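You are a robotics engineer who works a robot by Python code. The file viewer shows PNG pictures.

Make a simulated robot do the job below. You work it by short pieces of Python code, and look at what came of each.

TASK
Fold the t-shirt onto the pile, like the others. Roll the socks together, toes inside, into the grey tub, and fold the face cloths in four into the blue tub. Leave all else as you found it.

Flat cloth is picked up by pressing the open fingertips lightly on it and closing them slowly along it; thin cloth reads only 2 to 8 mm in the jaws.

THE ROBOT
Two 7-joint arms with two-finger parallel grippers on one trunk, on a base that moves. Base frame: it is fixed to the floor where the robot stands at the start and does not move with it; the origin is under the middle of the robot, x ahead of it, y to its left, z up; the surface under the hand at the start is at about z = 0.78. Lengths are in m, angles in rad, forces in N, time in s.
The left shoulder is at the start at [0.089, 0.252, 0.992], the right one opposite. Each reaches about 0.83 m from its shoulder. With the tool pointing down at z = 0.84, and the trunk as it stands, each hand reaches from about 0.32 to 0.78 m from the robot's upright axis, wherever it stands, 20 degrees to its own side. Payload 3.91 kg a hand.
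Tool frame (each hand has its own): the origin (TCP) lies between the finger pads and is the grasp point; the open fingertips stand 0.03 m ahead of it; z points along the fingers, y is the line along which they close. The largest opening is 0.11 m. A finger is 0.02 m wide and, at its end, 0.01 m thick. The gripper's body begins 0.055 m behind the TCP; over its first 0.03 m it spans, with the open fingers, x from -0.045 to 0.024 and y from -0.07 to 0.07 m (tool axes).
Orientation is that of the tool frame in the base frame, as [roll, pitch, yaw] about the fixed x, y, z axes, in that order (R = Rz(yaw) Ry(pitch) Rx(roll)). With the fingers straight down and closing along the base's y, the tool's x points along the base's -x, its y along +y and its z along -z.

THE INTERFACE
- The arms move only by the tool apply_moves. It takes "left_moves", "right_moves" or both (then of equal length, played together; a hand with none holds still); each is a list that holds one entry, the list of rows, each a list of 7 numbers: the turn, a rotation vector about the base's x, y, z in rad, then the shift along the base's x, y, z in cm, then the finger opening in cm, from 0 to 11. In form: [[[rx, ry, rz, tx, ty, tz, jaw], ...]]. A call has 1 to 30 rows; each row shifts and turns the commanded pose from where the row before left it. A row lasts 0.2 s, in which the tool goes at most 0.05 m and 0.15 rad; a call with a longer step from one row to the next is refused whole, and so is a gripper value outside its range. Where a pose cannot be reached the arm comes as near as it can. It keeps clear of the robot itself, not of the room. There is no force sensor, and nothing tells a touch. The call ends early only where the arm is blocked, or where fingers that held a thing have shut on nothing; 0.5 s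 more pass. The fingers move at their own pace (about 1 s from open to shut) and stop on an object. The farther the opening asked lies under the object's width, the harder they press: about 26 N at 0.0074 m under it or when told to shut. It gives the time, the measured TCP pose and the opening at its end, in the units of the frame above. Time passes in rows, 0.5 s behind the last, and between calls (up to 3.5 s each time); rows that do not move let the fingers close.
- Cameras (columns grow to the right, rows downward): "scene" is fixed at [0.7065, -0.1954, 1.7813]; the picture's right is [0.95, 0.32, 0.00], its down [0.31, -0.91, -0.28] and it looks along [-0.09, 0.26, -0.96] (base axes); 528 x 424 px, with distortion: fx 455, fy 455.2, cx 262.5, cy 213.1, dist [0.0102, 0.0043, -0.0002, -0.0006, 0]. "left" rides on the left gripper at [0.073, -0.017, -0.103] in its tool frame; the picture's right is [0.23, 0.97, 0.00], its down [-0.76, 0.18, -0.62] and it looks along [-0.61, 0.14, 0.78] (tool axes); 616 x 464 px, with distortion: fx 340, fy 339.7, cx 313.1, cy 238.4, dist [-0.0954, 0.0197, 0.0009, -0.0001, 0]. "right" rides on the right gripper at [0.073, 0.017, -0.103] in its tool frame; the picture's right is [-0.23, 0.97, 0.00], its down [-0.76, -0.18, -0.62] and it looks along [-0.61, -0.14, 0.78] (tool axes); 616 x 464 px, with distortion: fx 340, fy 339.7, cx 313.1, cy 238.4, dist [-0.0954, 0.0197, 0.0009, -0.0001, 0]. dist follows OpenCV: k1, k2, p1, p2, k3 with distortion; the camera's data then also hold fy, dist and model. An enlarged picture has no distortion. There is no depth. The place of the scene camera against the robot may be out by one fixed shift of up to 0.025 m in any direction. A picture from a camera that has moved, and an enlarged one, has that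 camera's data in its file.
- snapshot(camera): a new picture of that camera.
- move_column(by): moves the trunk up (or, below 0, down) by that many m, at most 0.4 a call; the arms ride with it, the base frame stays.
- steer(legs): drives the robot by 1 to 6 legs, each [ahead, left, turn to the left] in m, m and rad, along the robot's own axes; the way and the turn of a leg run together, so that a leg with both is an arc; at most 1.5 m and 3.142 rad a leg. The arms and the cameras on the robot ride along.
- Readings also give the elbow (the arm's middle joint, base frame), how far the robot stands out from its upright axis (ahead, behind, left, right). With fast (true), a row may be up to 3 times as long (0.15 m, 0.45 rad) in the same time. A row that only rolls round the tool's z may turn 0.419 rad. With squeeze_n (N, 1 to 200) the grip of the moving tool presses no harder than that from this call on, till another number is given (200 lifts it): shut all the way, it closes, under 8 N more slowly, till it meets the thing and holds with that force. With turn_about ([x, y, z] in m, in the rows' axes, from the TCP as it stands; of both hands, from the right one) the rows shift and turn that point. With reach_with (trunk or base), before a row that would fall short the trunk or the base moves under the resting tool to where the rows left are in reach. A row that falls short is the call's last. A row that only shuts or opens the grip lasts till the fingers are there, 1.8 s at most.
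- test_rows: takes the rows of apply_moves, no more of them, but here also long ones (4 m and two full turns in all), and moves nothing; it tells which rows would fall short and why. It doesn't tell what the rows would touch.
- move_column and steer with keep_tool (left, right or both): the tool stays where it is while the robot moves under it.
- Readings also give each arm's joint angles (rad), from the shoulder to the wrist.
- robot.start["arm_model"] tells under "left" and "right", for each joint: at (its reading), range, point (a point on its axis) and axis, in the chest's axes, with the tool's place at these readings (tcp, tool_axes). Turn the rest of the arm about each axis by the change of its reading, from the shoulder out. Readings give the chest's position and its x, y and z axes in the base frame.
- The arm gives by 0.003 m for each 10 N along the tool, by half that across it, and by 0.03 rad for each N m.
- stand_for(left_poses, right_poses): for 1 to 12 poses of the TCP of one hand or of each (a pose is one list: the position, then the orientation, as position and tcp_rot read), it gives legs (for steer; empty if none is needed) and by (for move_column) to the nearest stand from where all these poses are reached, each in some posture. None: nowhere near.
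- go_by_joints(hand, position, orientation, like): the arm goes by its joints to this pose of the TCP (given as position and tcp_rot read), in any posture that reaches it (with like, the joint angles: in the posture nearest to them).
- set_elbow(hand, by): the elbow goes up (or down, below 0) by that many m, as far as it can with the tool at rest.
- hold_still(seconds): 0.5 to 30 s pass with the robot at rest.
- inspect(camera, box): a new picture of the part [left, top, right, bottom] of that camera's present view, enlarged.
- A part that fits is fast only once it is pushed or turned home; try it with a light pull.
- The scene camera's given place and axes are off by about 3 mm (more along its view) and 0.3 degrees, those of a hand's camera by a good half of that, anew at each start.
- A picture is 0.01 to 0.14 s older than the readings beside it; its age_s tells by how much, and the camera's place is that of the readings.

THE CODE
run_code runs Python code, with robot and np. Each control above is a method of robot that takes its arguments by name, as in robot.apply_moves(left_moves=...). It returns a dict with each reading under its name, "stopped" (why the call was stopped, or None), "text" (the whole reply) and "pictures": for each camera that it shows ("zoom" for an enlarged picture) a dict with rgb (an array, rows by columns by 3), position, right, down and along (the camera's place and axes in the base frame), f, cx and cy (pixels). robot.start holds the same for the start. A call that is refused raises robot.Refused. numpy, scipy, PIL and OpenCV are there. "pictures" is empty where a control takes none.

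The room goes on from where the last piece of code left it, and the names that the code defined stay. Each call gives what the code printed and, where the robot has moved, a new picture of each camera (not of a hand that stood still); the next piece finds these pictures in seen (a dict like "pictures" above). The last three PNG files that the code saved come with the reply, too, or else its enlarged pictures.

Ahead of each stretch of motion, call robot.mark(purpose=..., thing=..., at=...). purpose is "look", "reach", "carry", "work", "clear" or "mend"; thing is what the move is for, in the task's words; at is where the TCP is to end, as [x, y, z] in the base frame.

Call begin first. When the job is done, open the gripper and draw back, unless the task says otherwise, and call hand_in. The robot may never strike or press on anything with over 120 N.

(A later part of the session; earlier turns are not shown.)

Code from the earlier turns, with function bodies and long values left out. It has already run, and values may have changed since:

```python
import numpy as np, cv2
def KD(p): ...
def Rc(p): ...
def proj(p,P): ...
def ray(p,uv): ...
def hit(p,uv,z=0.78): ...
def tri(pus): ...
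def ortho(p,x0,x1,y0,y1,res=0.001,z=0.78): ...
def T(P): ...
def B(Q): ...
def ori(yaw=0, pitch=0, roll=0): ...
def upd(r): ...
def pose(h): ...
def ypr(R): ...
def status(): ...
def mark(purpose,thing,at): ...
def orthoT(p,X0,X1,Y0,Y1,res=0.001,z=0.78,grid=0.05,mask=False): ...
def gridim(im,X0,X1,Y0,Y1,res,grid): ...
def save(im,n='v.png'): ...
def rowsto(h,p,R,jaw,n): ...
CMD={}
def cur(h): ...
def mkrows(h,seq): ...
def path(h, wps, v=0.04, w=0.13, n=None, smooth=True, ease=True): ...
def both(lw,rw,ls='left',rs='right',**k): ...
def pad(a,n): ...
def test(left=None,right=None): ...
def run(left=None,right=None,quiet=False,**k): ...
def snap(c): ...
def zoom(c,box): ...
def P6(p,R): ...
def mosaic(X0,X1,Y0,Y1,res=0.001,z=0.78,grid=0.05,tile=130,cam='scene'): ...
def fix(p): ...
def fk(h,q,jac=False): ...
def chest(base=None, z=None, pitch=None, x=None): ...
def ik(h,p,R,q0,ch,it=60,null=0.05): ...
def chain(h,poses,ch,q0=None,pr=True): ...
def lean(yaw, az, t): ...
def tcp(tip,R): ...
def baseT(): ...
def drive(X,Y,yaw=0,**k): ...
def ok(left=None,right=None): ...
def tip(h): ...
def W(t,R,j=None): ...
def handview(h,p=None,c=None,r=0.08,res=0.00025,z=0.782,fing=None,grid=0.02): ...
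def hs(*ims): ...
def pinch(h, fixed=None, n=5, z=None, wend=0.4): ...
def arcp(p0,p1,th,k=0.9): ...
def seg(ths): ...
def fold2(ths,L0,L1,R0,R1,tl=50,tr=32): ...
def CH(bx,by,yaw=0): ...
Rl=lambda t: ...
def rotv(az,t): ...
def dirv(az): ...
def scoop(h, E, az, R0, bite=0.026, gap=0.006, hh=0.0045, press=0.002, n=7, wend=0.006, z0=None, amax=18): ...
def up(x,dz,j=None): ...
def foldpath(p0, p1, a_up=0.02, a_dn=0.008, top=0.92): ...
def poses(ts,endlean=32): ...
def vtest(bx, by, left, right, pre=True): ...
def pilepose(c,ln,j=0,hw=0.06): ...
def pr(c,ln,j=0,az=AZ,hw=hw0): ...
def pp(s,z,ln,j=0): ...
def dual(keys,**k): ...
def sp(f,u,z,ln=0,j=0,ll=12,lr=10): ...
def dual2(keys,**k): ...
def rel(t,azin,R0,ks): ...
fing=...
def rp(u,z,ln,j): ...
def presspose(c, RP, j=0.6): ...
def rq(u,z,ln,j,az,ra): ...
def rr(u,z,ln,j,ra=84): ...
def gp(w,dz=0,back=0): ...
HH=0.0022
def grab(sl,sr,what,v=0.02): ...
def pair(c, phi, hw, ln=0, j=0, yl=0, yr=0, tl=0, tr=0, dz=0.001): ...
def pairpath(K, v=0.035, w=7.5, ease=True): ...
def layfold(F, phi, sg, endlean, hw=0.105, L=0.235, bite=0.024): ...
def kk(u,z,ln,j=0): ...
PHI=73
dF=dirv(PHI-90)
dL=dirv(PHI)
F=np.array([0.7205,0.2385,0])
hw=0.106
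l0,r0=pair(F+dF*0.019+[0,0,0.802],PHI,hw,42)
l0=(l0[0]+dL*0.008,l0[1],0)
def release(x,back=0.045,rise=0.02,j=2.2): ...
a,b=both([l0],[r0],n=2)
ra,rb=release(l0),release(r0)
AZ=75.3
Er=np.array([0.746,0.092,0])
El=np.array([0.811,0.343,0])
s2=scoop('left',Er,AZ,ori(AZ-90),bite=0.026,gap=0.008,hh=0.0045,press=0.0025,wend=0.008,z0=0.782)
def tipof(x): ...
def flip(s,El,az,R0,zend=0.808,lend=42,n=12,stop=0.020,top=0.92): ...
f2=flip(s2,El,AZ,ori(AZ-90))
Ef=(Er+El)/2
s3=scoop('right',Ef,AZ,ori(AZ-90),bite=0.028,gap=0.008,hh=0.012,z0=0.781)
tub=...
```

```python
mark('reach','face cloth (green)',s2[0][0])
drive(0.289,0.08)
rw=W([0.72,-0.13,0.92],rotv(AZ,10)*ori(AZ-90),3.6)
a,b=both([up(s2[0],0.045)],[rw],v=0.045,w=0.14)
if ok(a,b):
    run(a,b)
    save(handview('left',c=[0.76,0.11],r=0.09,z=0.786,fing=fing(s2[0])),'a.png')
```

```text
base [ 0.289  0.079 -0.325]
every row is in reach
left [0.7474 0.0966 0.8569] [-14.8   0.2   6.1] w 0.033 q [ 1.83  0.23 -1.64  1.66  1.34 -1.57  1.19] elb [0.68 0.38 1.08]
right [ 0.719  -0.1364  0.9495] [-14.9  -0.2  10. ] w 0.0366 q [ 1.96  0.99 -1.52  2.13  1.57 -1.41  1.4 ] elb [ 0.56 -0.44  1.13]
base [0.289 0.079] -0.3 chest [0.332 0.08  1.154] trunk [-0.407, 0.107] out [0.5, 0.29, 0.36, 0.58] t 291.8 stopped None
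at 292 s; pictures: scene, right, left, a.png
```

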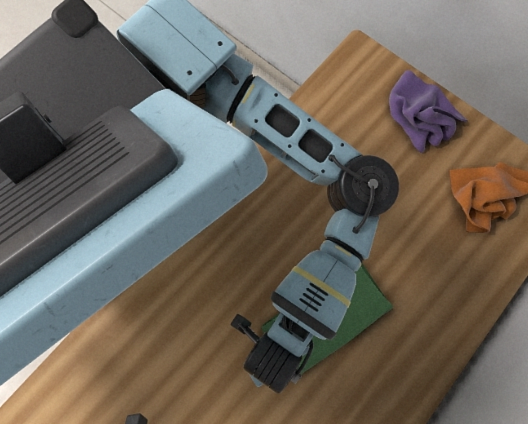

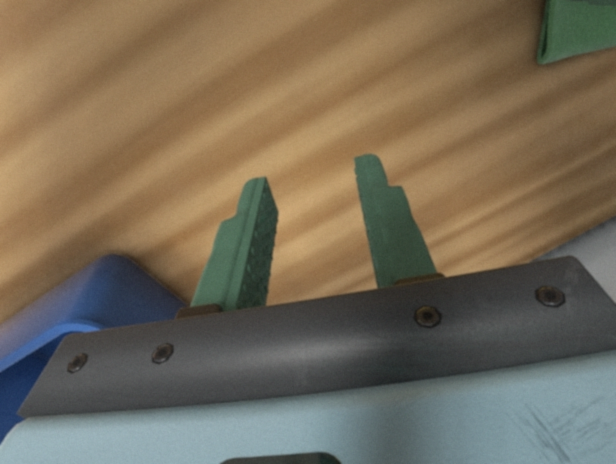

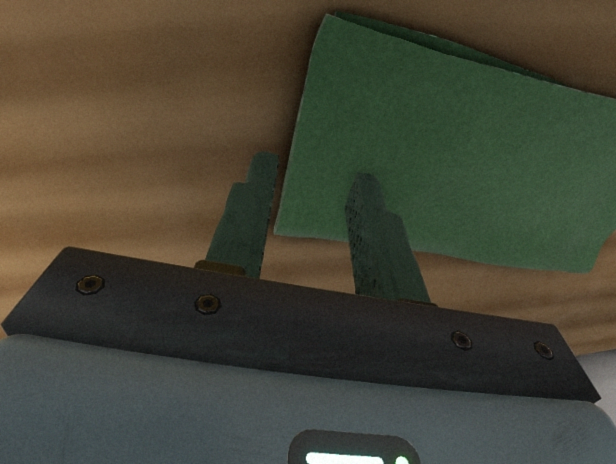

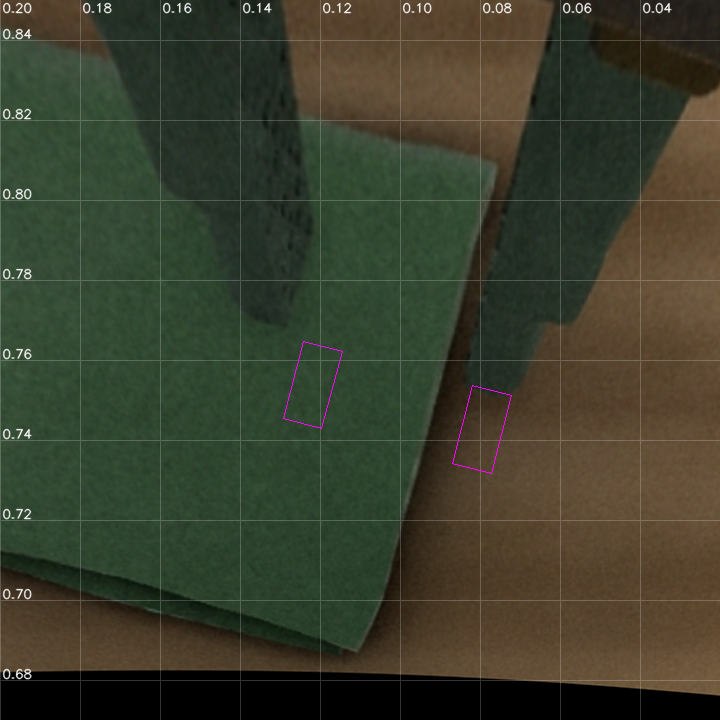

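```python
grab(s2,None,'face cloth (green)')
```

```text
left off by [ 0.0002 -0.0036  0.0035] 0.001
left [0.7496 0.1017 0.8152] [-14.7   0.1  16.3] w 0.0078 q [ 1.81  0.13 -1.75  1.55  1.25 -1.63  1.22] elb [0.68 0.34 1.07]
right [ 0.7183 -0.1368  0.9492] [-14.9  -0.2  10. ] w 0.0366 q [ 1.96  0.99 -1.52  2.13  1.57 -1.41  1.4 ] elb [ 0.56 -0.44  1.13]
base [0.289 0.079] -0.3 chest [0.332 0.08  1.154] trunk [-0.407, 0.107] out [0.5, 0.29, 0.33, 0.58] t 294.5 stopped None
left press 0.0035 tip [0.7518 0.1099 0.7864] w 0.0078
at 295 s; pictures: scene, left, a.png
```

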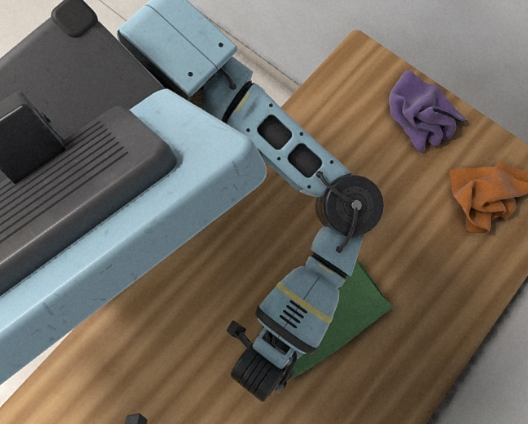

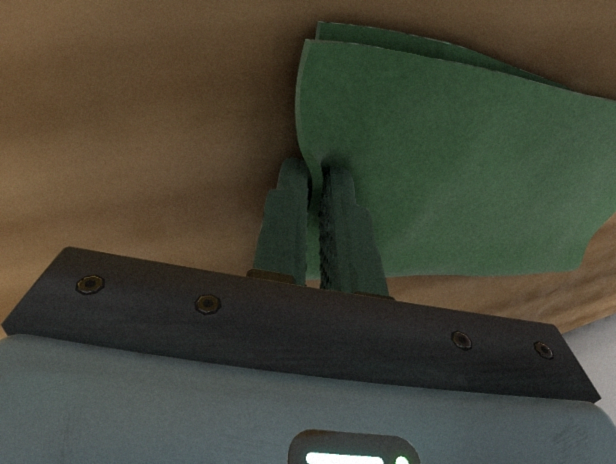

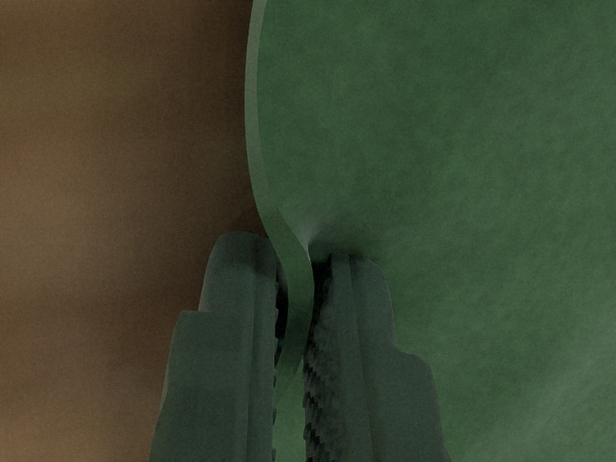

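```python
f2=flip(s2,El,AZ,ori(AZ-90))
a=path('left',f2[:8],v=0.028)
if ok(a):
    mark('work','face cloth (green)',f2[-1][0]);run(a)
    save(mosaic(0.63,0.93,0.08,0.42,0.0004,z=0.785,grid=0.02,tile=90),'a.png')
    save(handview('left',c=[0.79,0.28],r=0.12,res=0.0003,z=0.786),'b.png')
```

```text
every row is in reach
left [0.7924 0.269  0.9108] [-14.6   0.1 -19.1] w 0.0037 q [ 1.8   0.82 -1.41  1.74  1.68 -1.38  0.63] elb [0.6  0.55 1.09]
right [ 0.7188 -0.1367  0.9491] [-14.9  -0.2  10. ] w 0.0366 q [ 1.97  0.99 -1.52  2.14  1.57 -1.42  1.4 ] elb [ 0.56 -0.44  1.13]
base [0.289 0.079] -0.3 chest [0.333 0.08  1.152] trunk [-0.407, 0.107] out [0.57, 0.29, 0.55, 0.58] t 297.5 stopped None
at 298 s; pictures: scene, left, a.png, b.png
```

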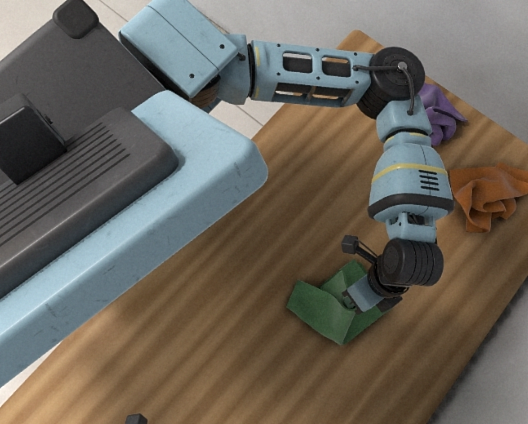

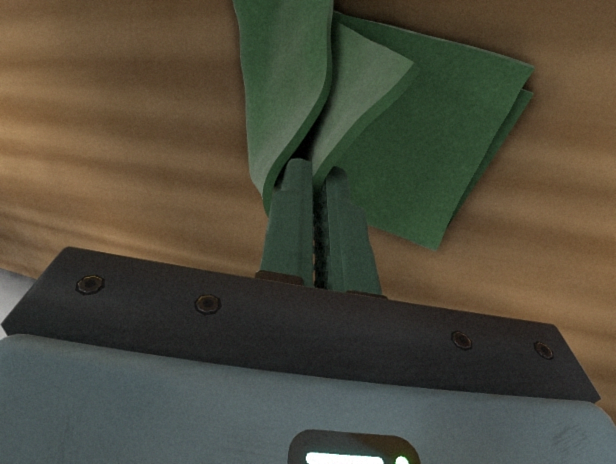

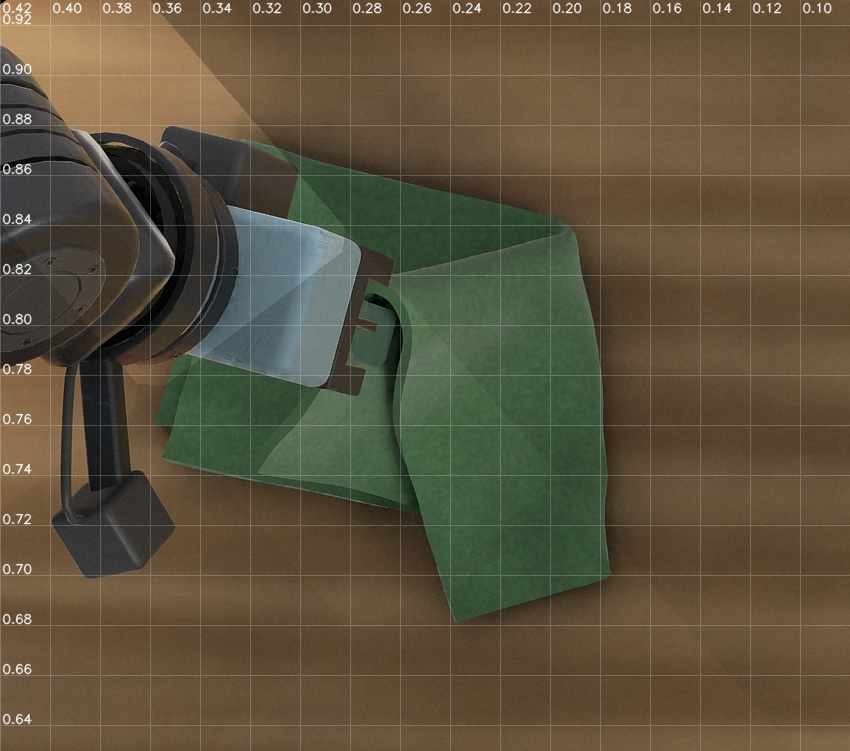

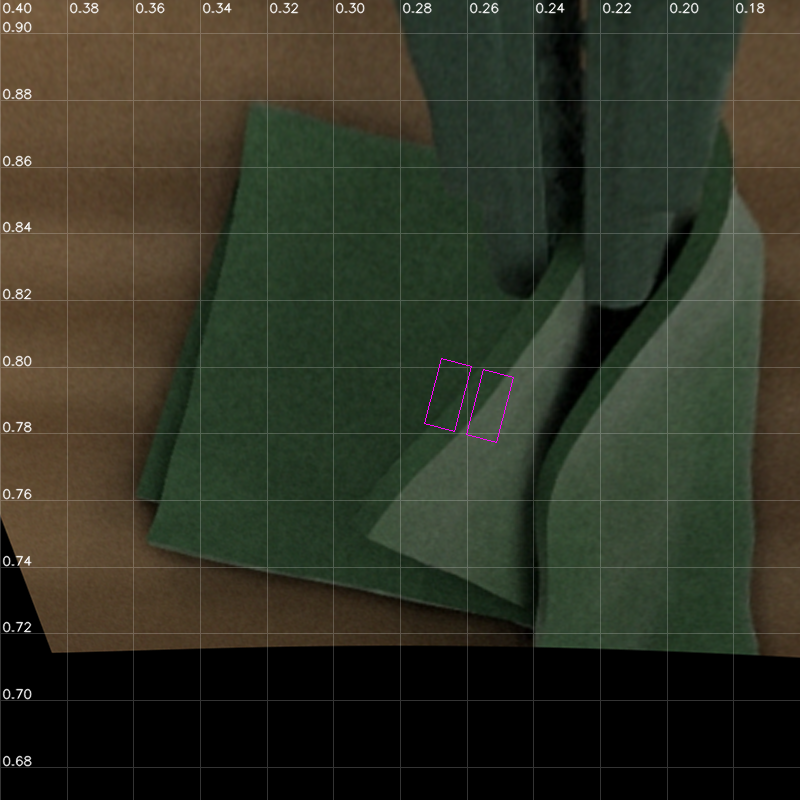

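```python
e=W(np.r_[(El-dirv(AZ)*0.017)[:2]+[0.002,0],0.809],rotv(AZ,-45)*ori(AZ-90),0)
a=path('left',f2[8:11]+[e],v=0.022)
if ok(a):
    run(a)
    save(mosaic(0.63,0.93,0.08,0.42,0.0004,z=0.79,grid=0.02,tile=90),'a.png')
```

```text
every row is in reach
left [0.814  0.346  0.8301] [-14.8  -0.  -44.6] w 0.0037 q [ 1.49  0.87 -1.26  1.3   2.07 -1.33 -0.03] elb [0.56 0.57 1.03]
right [ 0.7188 -0.1367  0.9491] [-14.9  -0.2  10. ] w 0.0366 q [ 1.97  0.99 -1.52  2.14  1.57 -1.42  1.4 ] elb [ 0.56 -0.44  1.13]
base [0.289 0.079] -0.3 chest [0.333 0.08  1.152] trunk [-0.407, 0.107] out [0.6, 0.29, 0.56, 0.58] t 300.0 stopped None
at 300 s; pictures: scene, left, a.png
```

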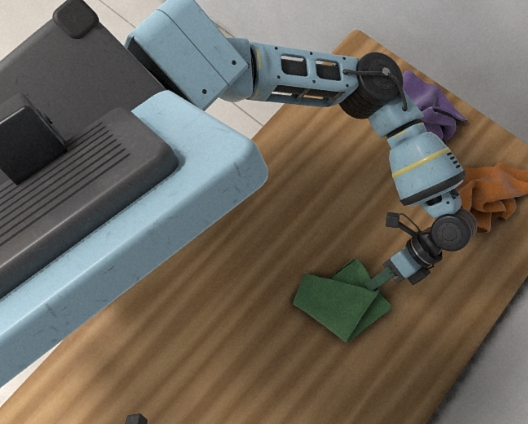

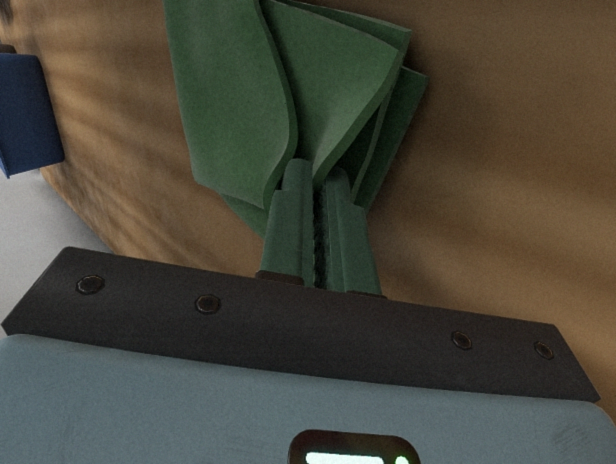

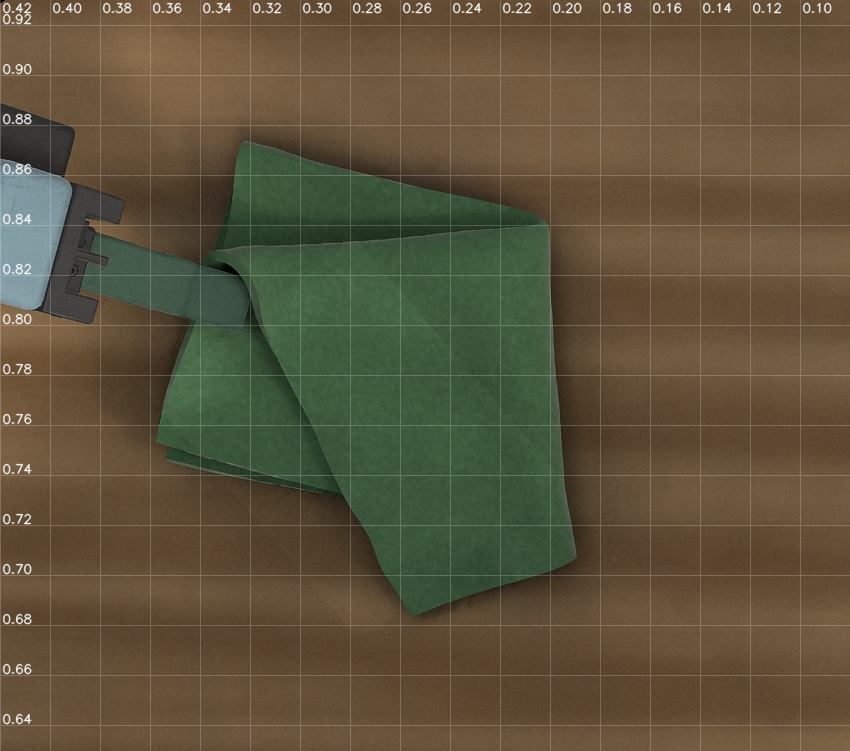

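```python
a=release(cur('left'),back=0.04,rise=0.025,j=1.8)
if ok(a):
    mark('clear','face cloth (green)',a[-1][0]);run(a)
    save(mosaic(0.63,0.93,0.12,0.42,0.0004,z=0.786,grid=0.02,tile=90),'a.png')
```

```text
every row is in reach
left [0.8217 0.3731 0.8878] [-14.8  -0.2 -44.9] w 0.0236 q [ 1.59  0.92 -1.25  1.3   2.12 -1.44 -0.  ] elb [0.56 0.58 1.06]
right [ 0.7188 -0.1367  0.949 ] [-14.9  -0.2  10. ] w 0.0366 q [ 1.96  0.99 -1.52  2.14  1.57 -1.41  1.4 ] elb [ 0.56 -0.44  1.13]
base [0.289 0.079] -0.3 chest [0.333 0.08  1.153] trunk [-0.407, 0.107] out [0.62, 0.29, 0.57, 0.58] t 302.4 stopped None
at 302 s; pictures: scene, left, a.png
```

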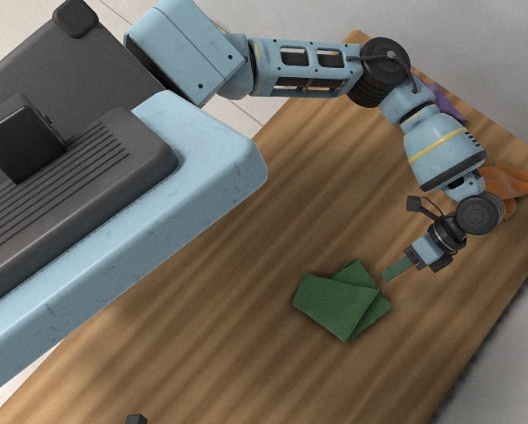

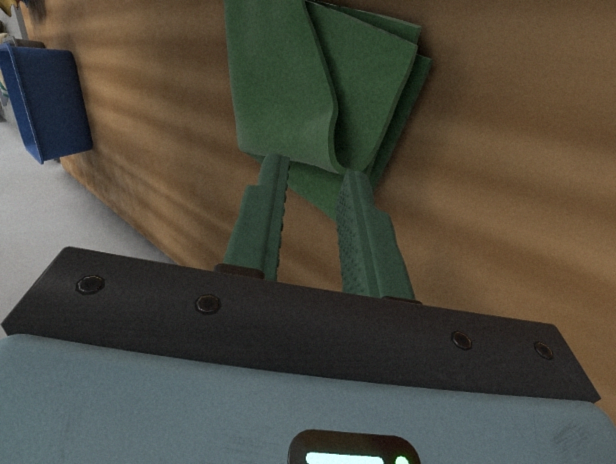

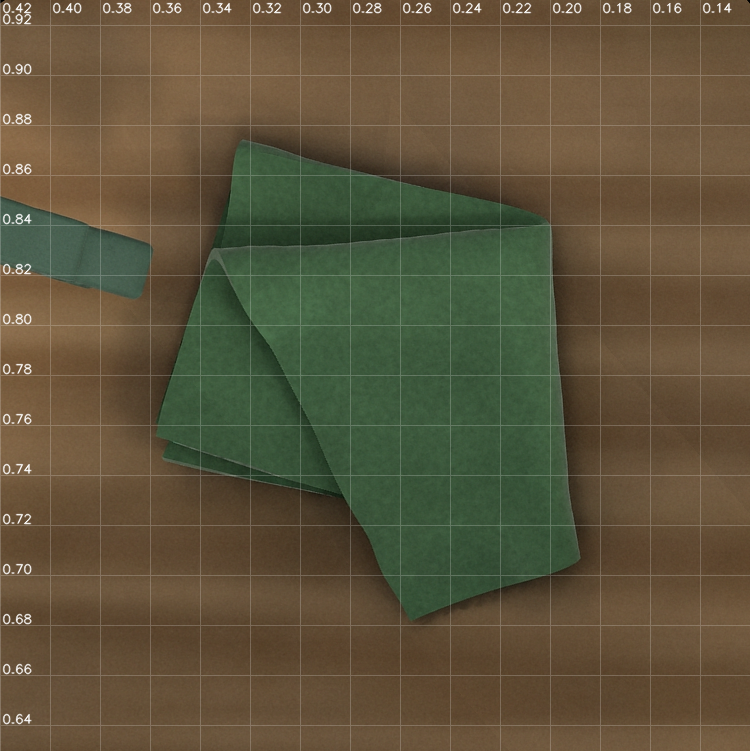

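```python
C=np.array([0.682,0.256,0]);E=C+0.016*dirv(29)
sc=scoop('left',E,-61,ori(29),bite=0.022,gap=0.008,hh=HH,press=0.0025)
a=path('left',[W([0.76,0.31,0.87],rotv(-85,22)*ori(7),2.9),up(sc[0],0.04)],v=0.04)
if ok(a):
    mark('mend','face cloth (green)',sc[0][0]);run(a)
    save(handview('left',c=[0.72,0.26],r=0.07,res=0.0002,z=0.784,fing=fing(sc[0])),'a.png')
```

```text
every row is in reach
left [0.6985 0.2575 0.8504] [28.9  0.1 -3.1] w 0.0298 q [ 1.72  0.83 -1.55  2.13  1.27 -1.46  1.82] elb [0.59 0.56 1.07]
right [ 0.7188 -0.1368  0.9491] [-14.9  -0.2  10. ] w 0.0366 q [ 1.97  0.99 -1.52  2.14  1.58 -1.42  1.4 ] elb [ 0.56 -0.44  1.13]
base [0.289 0.079] -0.3 chest [0.333 0.08  1.152] trunk [-0.407, 0.107] out [0.48, 0.29, 0.54, 0.58] t 304.8 stopped None
at 305 s; pictures: scene, left, a.png
```

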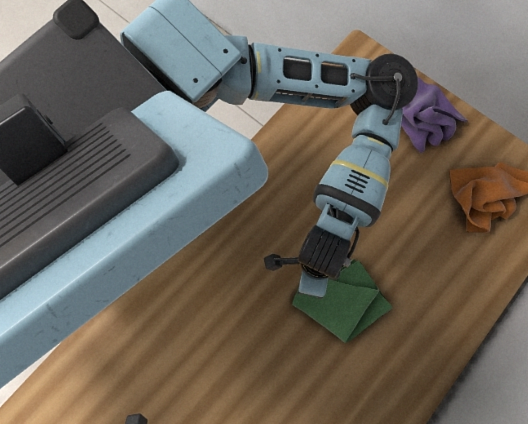

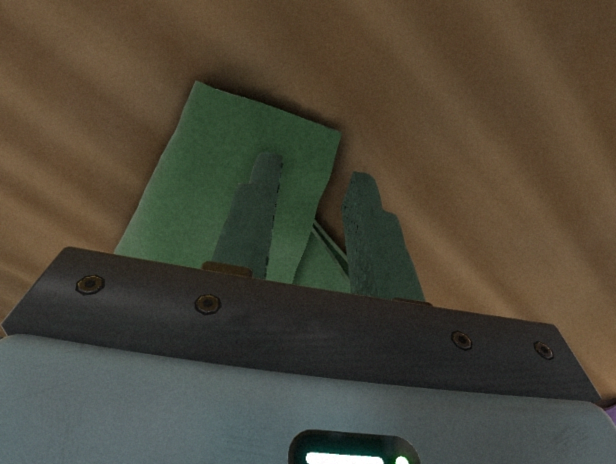

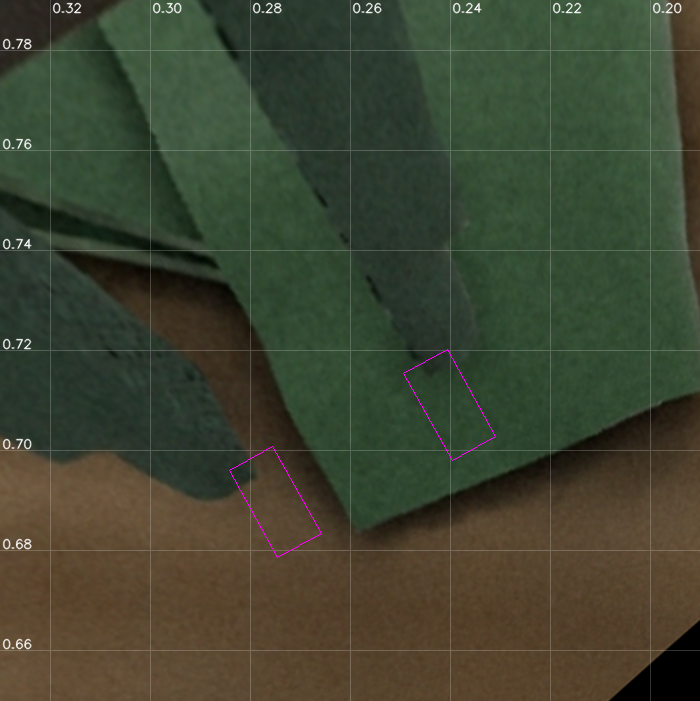

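```python
sc=scoop('left',E+[0.001,0.002,0],-61,ori(29),bite=0.022,gap=0.008,hh=HH,press=0.0025)
grab(sc,None,'face cloth (green)')
```

```text
left off by [ 0.0001 -0.0013  0.0051] 0.003
left [0.704  0.2519 0.816 ] [28.9  0.1 -9.1] w 0.0032 q [ 1.63  0.85 -1.57  2.1   1.16 -1.3   1.79] elb [0.58 0.56 1.05]
right [ 0.718  -0.1369  0.9495] [-14.9  -0.2  10. ] w 0.0366 q [ 1.96  0.99 -1.52  2.14  1.57 -1.41  1.4 ] elb [ 0.56 -0.44  1.13]
base [0.289 0.079] -0.3 chest [0.332 0.08  1.153] trunk [-0.407, 0.107] out [0.48, 0.29, 0.54, 0.58] t 307.9 stopped None
left press 0.0051 tip [0.7064 0.2478 0.7864] w 0.0032
at 308 s; pictures: scene, left, a.png
```

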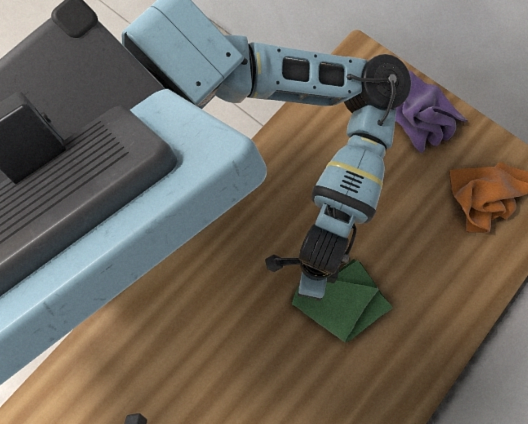

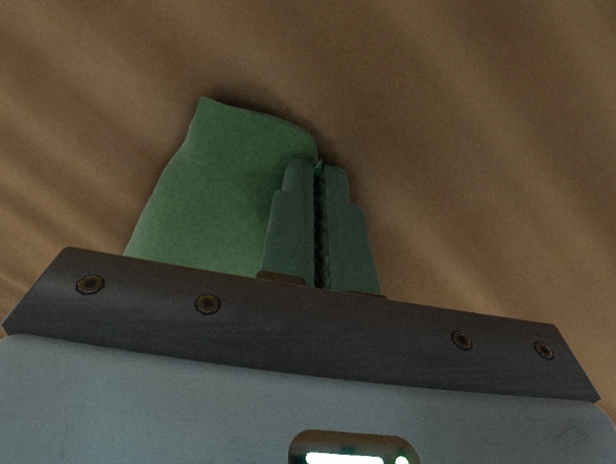

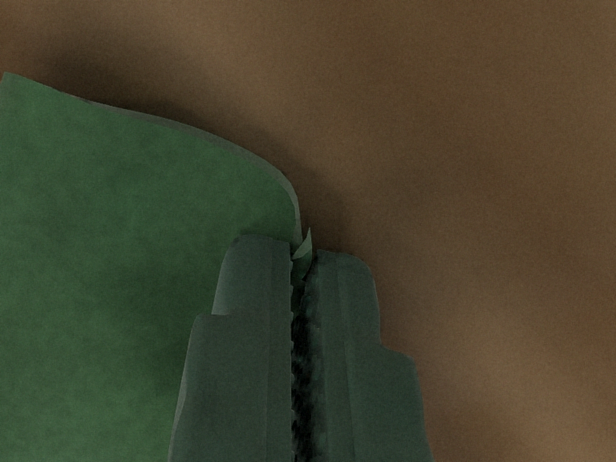

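```python
a=path('left',[W([0.722,0.26,0.83],rotv(-70,12)*ori(18),0),W([0.772,0.288,0.856],rotv(-100,22)*ori(-12),0)],v=0.018)
if ok(a):
    mark('mend','face cloth (green)',[0.76,0.34,0.83]);run(a)
    save(mosaic(0.63,0.93,0.12,0.42,0.0004,z=0.79,grid=0.02,tile=90),'a.png')
```

```text
every row is in reach
left [0.7746 0.298  0.8835] [-11.5   0.7 -22. ] w 0.0031 q [ 1.73  0.94 -1.43  1.8   1.68 -1.27  0.6 ] elb [0.56 0.58 1.08]
right [ 0.719  -0.1366  0.9493] [-14.9  -0.2  10. ] w 0.0366 q [ 1.96  0.99 -1.52  2.14  1.57 -1.41  1.4 ] elb [ 0.56 -0.44  1.13]
base [0.289 0.079] -0.3 chest [0.333 0.08  1.153] trunk [-0.407, 0.107] out [0.55, 0.29, 0.57, 0.58] t 310.1 stopped None
at 310 s; pictures: scene, left, a.png
```

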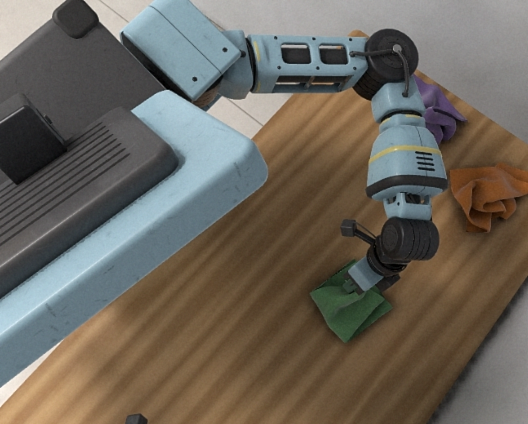

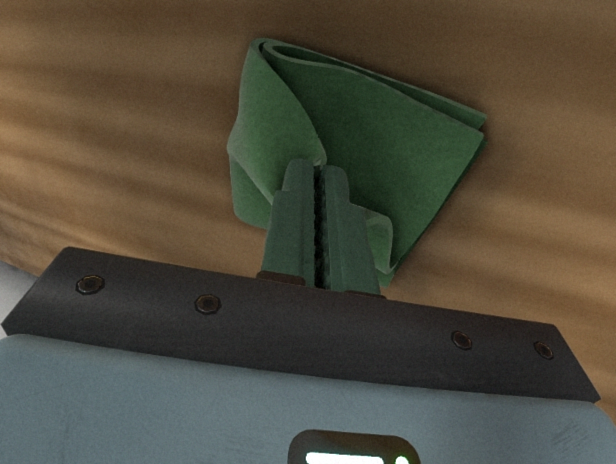

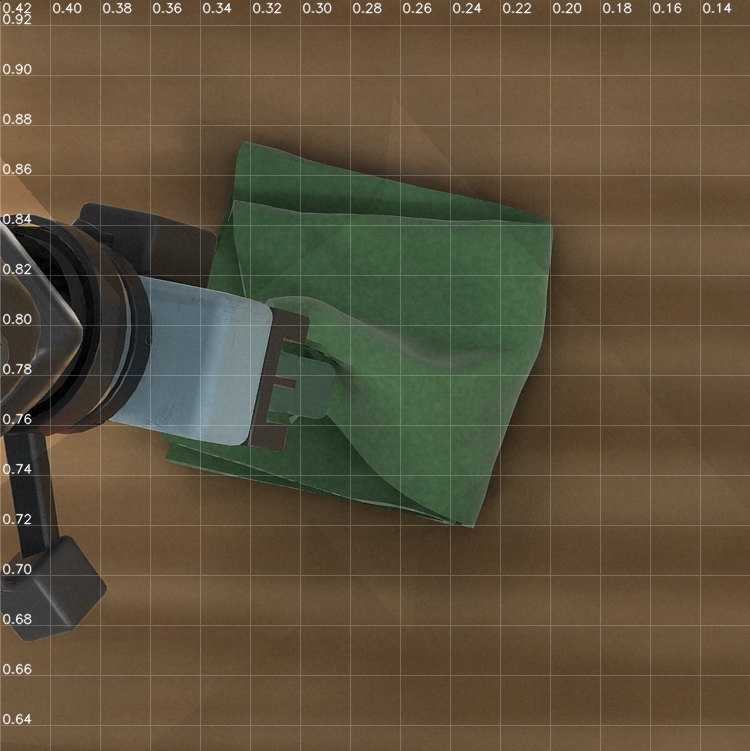

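```python
a=path('left',[W([0.794,0.302,0.848],rotv(-105,27)*ori(-15),0),W([0.788,0.315,0.826],rotv(-105,34)*ori(-15),0)],v=0.012)
if ok(a):
    run(a)
    save(mosaic(0.68,0.93,0.16,0.42,0.0004,z=0.79,grid=0.02,tile=90),'a.png')
```

```text
every row is in reach
left [0.7925 0.3308 0.8504] [-14.9  -0.  -33.7] w 0.0029 q [ 1.6   0.94 -1.36  1.56  1.9  -1.26  0.22] elb [0.56 0.58 1.06]
right [ 0.7188 -0.1367  0.9493] [-14.9  -0.2  10. ] w 0.0366 q [ 1.96  0.99 -1.52  2.14  1.57 -1.41  1.4 ] elb [ 0.56 -0.44  1.13]
base [0.289 0.079] -0.3 chest [0.333 0.08  1.153] trunk [-0.407, 0.107] out [0.58, 0.29, 0.58, 0.58] t 311.6 stopped None
at 312 s; pictures: scene, left, a.png
```

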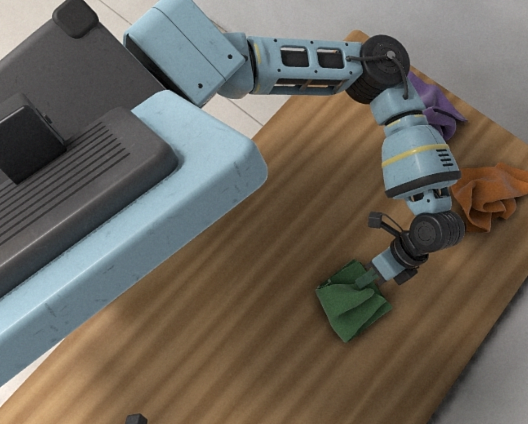

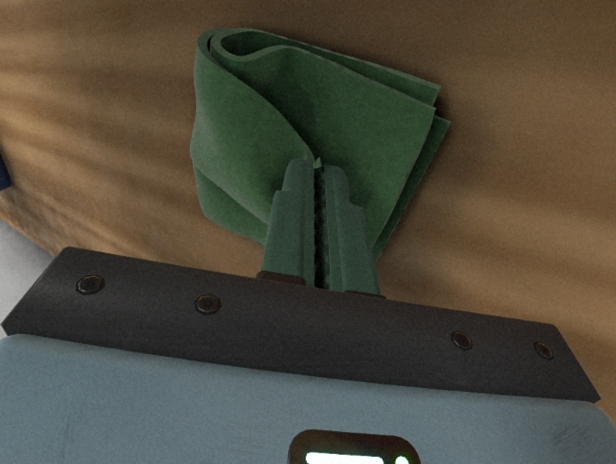

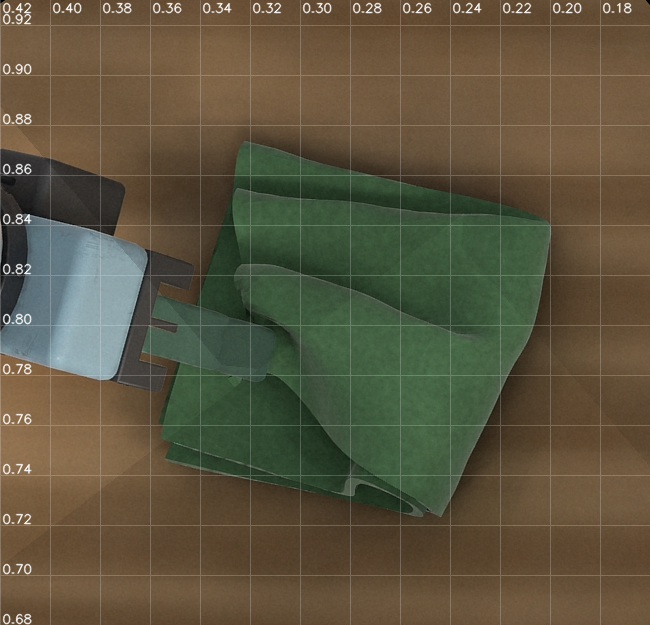

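```python
a=path('left',[W([0.765,0.314,0.824],rotv(-105,38)*ori(-12),0),W([0.752,0.318,0.813],rotv(-105,42)*ori(-10),0)],v=0.012)
if ok(a):
    run(a)
    save(mosaic(0.68,0.93,0.16,0.42,0.0004,z=0.79,grid=0.02,tile=90),'a.png')
```

```text
every row is in reach
left [0.7578 0.336  0.8344] [-11.5  -3.3 -41.8] w 0.0027 q [ 1.51  1.03 -1.36  1.61  2.05 -1.19  0.18] elb [0.53 0.6  1.05]
right [ 0.7189 -0.1367  0.9492] [-14.9  -0.2  10. ] w 0.0366 q [ 1.96  0.99 -1.52  2.14  1.57 -1.41  1.4 ] elb [ 0.56 -0.44  1.13]
base [0.289 0.079] -0.3 chest [0.333 0.08  1.153] trunk [-0.407, 0.107] out [0.55, 0.29, 0.59, 0.58] t 313.0 stopped None
at 313 s; pictures: scene, left, a.png
```

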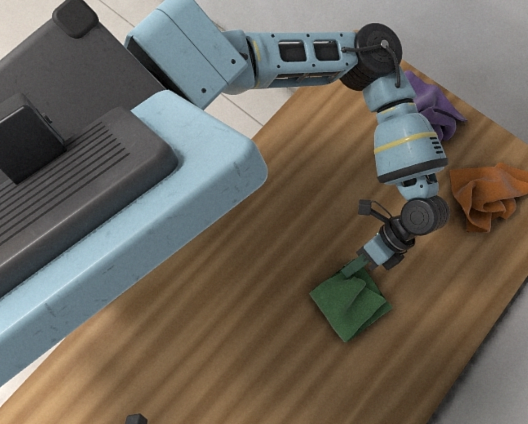

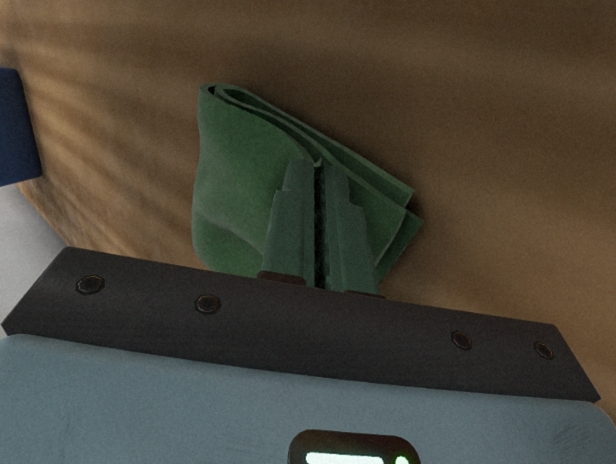

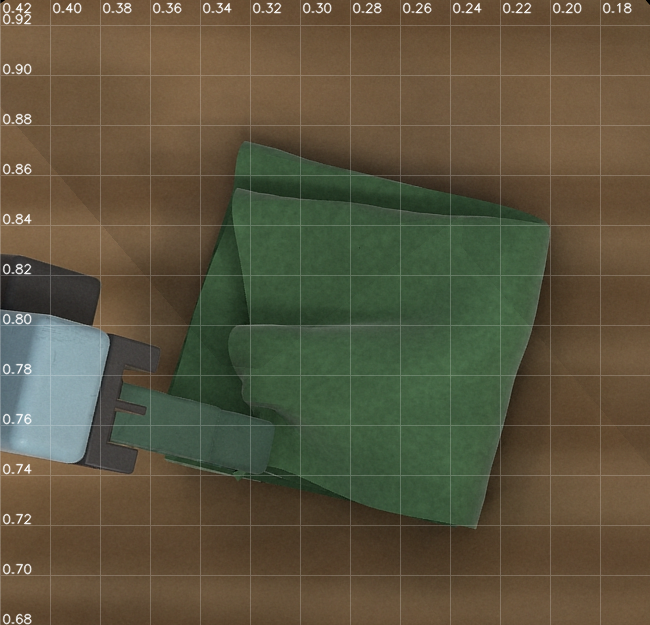

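```python
a=release(cur('left'),back=0.045,rise=0.02,j=1.8)
a+=path(a[-1],[W([0.72,0.45,0.93],rotv(-105,15)*ori(-15),3.0)],v=0.04)
E3=np.array([0.779,0.2165,0])+[-0.006,0.002,0]
s3=scoop('right',E3,76,ori(-14),bite=0.030,gap=0.009,hh=0.009,press=0.0025,wend=0.014,z0=0.781)
b=path('right',[up(s3[0],0.05)],v=0.04)
b=[cur('right')]*(len(a)-len(b)+4)+b
if ok(pad(a,len(b)),b):
    mark('clear','face cloth (green)',a[-1][0]);run(a[:6],quiet=True)
    mark('reach','face cloth (green)',s3[0][0]);run(a[6:],b[6:])
    save(handview('right',c=[0.785,0.265],r=0.11,res=0.0003,z=0.79,fing=fing(s3[0])),'a.png')
```

```text
every row is in reach
left [0.7223 0.4561 0.9584] [-14.9   0.1 -14.8] w 0.0308 q [ 1.77  1.32 -1.28  1.91  1.77 -1.55  0.33] elb [0.46 0.65 1.12]
right [0.7738 0.2214 0.8625] [-14.3   0.1  10.9] w 0.0396 q [ 1.84 -0.12 -1.62  1.23  1.4  -1.29  1.61] elb [ 0.67 -0.11  1.08]
base [0.289 0.079] -0.3 chest [0.332 0.08  1.153] trunk [-0.407, 0.107] out [0.53, 0.29, 0.64, 0.31] t 317.7 stopped None
at 318 s; pictures: scene, right, left, a.png
```

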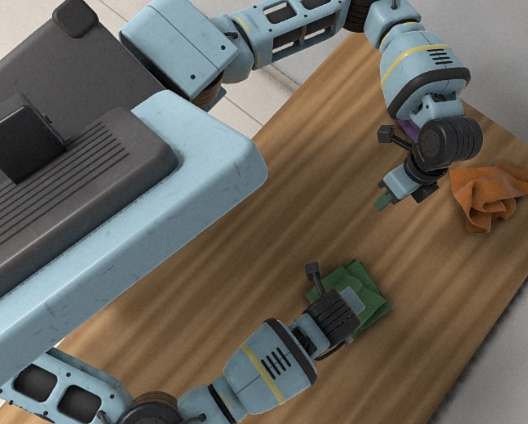

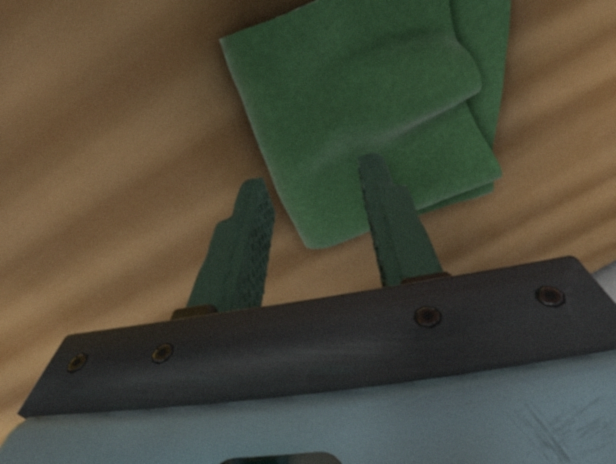

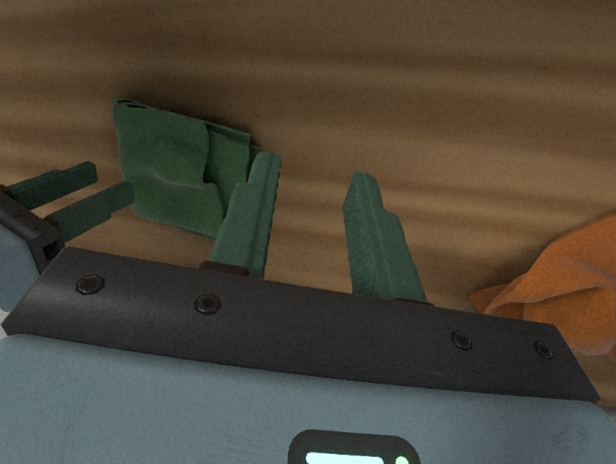

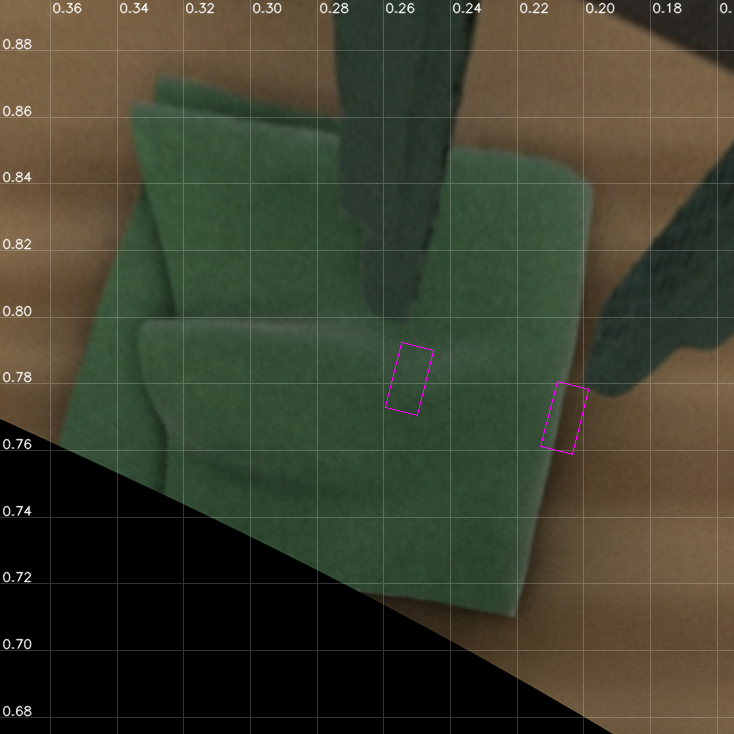

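```python
E3=np.array([0.776,0.2065,0])
s3=scoop('right',E3,79,ori(-11),bite=0.035,gap=0.009,hh=0.011,press=0.002,wend=0.016,z0=0.781,amax=22)
grab(None,s3,'face cloth (green)')
save(zoom('left',[0,40,320,280])['rgb'],'b.png')
```

```text
right off by [-0.0009 -0.0015  0.0032] 0.003
left [0.7219 0.4561 0.9587] [-14.9   0.2 -14.9] w 0.0308 q [ 1.77  1.32 -1.28  1.91  1.77 -1.55  0.33] elb [0.46 0.65 1.12]
right [0.7782 0.221  0.818 ] [-10.8  -0.   22. ] w 0.0094 q [ 1.72 -0.02 -1.63  1.29  1.31 -1.05  1.51] elb [ 0.67 -0.14  1.04]
base [0.289 0.079] -0.3 chest [0.332 0.08  1.153] trunk [-0.407, 0.107] out [0.54, 0.29, 0.64, 0.31] t 321.0 stopped None
right press 0.0032 tip [0.7803 0.232  0.7902] w 0.0094
at 321 s; pictures: scene, right, a.png, b.png
```

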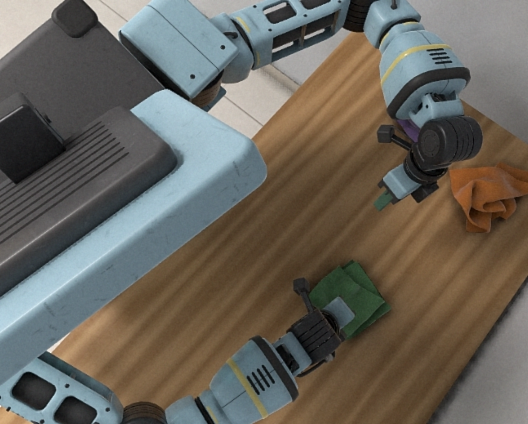

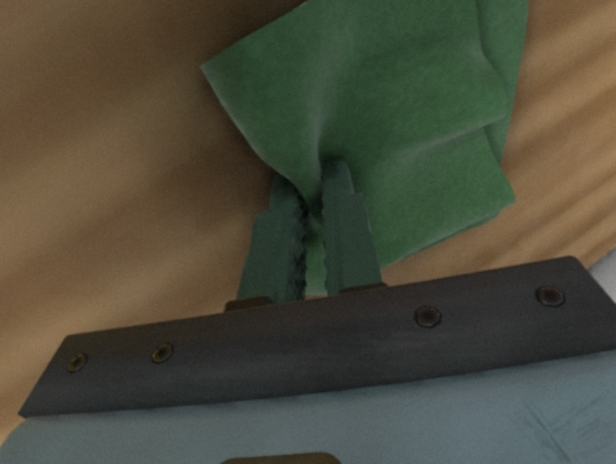

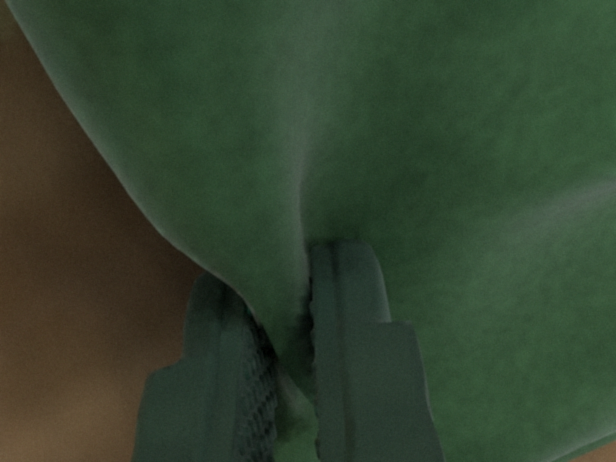

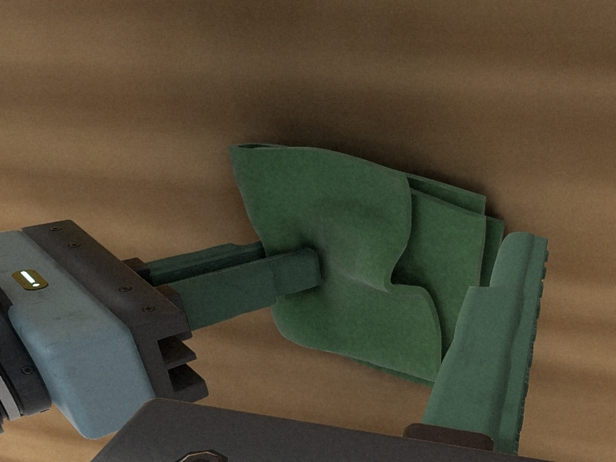

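```python
a=path('right',[W([0.781,0.238,0.83],rotv(79,24)*ori(-11),0),W([0.785,0.245,0.88],rotv(79,22)*ori(-11),0),W([0.785,0.22,0.93],rotv(79,20)*ori(-11),0)],v=0.022)
if ok(None,a):
    mark('carry','face cloth (green)',[0.846,-0.46,0.835]);run(None,a)
    save(snap('left')['rgb'],'b.png')
    save(zoom('scene',[280,230,420,345])['rgb'],'a.png')
```

```text
every row is in reach
left [0.7223 0.4564 0.9585] [-14.9   0.2 -14.9] w 0.0308 q [ 1.77  1.32 -1.28  1.91  1.77 -1.55  0.33] elb [0.46 0.65 1.12]
right [0.7821 0.2079 0.9583] [-10.7  -0.3  19.9] w 0.0087 q [ 1.93  0.02 -1.47  1.41  1.47 -1.3   1.56] elb [ 0.68 -0.15  1.12]
base [0.289 0.079] -0.3 chest [0.333 0.08  1.153] trunk [-0.407, 0.107] out [0.54, 0.29, 0.64, 0.31] t 323.0 stopped None
at 323 s; pictures: scene, right, b.png, a.png
```

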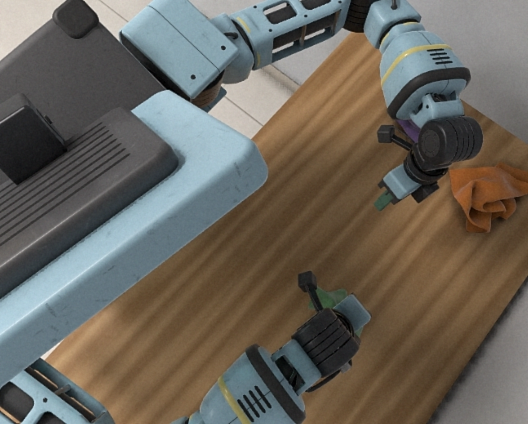

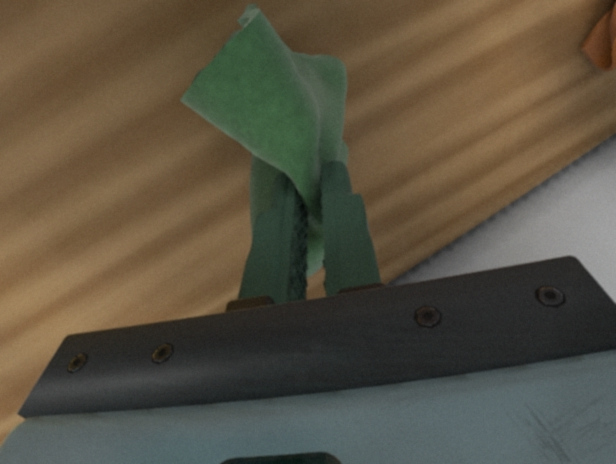

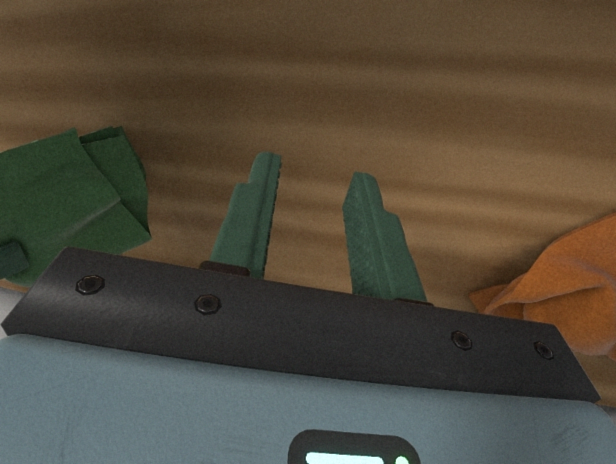

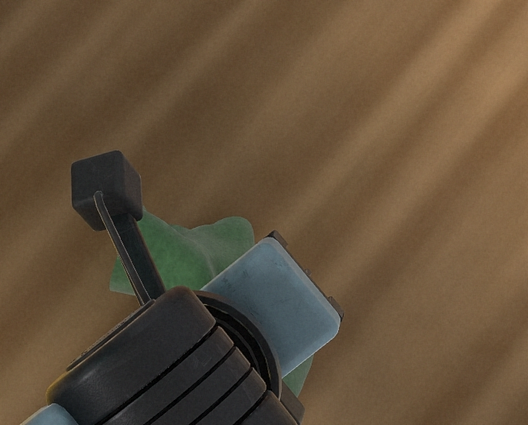

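```python
save(hs(zoom('left',[0,100,240,290])['rgb'],zoom('right',[120,0,420,230])['rgb']),'a.png')
print(T(snap('left')['position']),T(snap('right')['position']))
```

```text
[0.65449363 0.48420825 1.0624    ] [0.70799837 0.20224342 1.0617    ]
at 325 s; pictures: a.png
```

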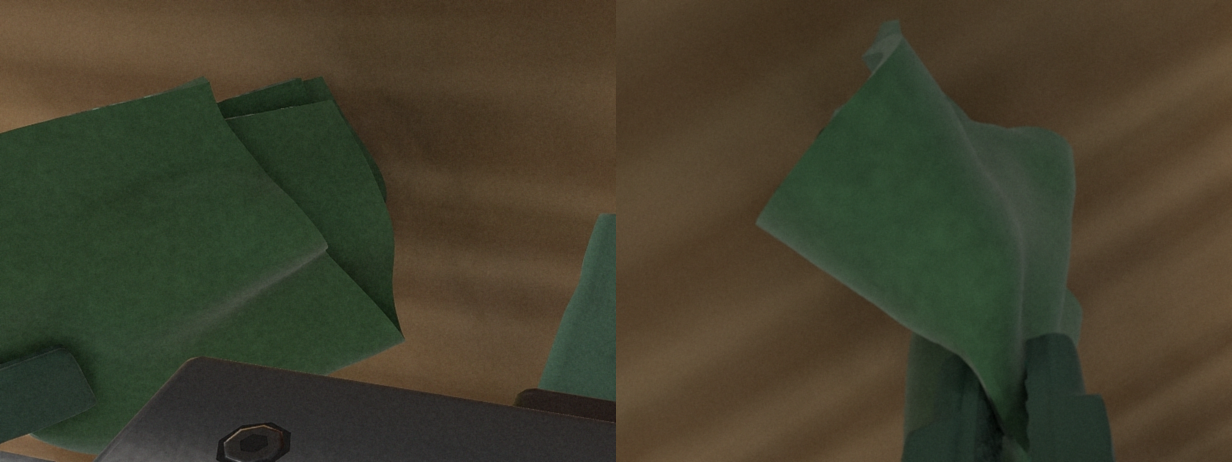

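```python
a=path('right',[W([0.81,0.05,1.0],rotv(84,20)*ori(-6),0),W([0.842,-0.25,1.012],rotv(90,24)*ori(0),0),W([0.842,-0.385,1.0],rotv(90,26)*ori(0),0)],v=0.04)
if ok(None,a):
    run(None,a)
    p=snap('right')
    save(hs(orthoT(p,0.70,1.0,-0.57,-0.27,0.0005,0.875,0.02),orthoT(p,0.70,1.0,-0.57,-0.27,0.0005,0.785,0.02)),'a.png')
```

```text
every row is in reach
left [0.7224 0.4563 0.9584] [-14.9   0.1 -14.9] w 0.0308 q [ 1.77  1.32 -1.28  1.91  1.77 -1.55  0.33] elb [0.46 0.65 1.13]
right [ 0.8421 -0.4     1.0271] [ 0.  -0.1 25.6] w 0.0085 q [ 1.94  1.04 -1.23  1.04  1.85 -1.78  0.07] elb [ 0.54 -0.44  1.14]
base [0.289 0.079] -0.3 chest [0.332 0.08  1.154] trunk [-0.407, 0.107] out [0.6, 0.29, 0.64, 0.63] t 328.5 stopped None
at 329 s; pictures: scene, right, a.png
```

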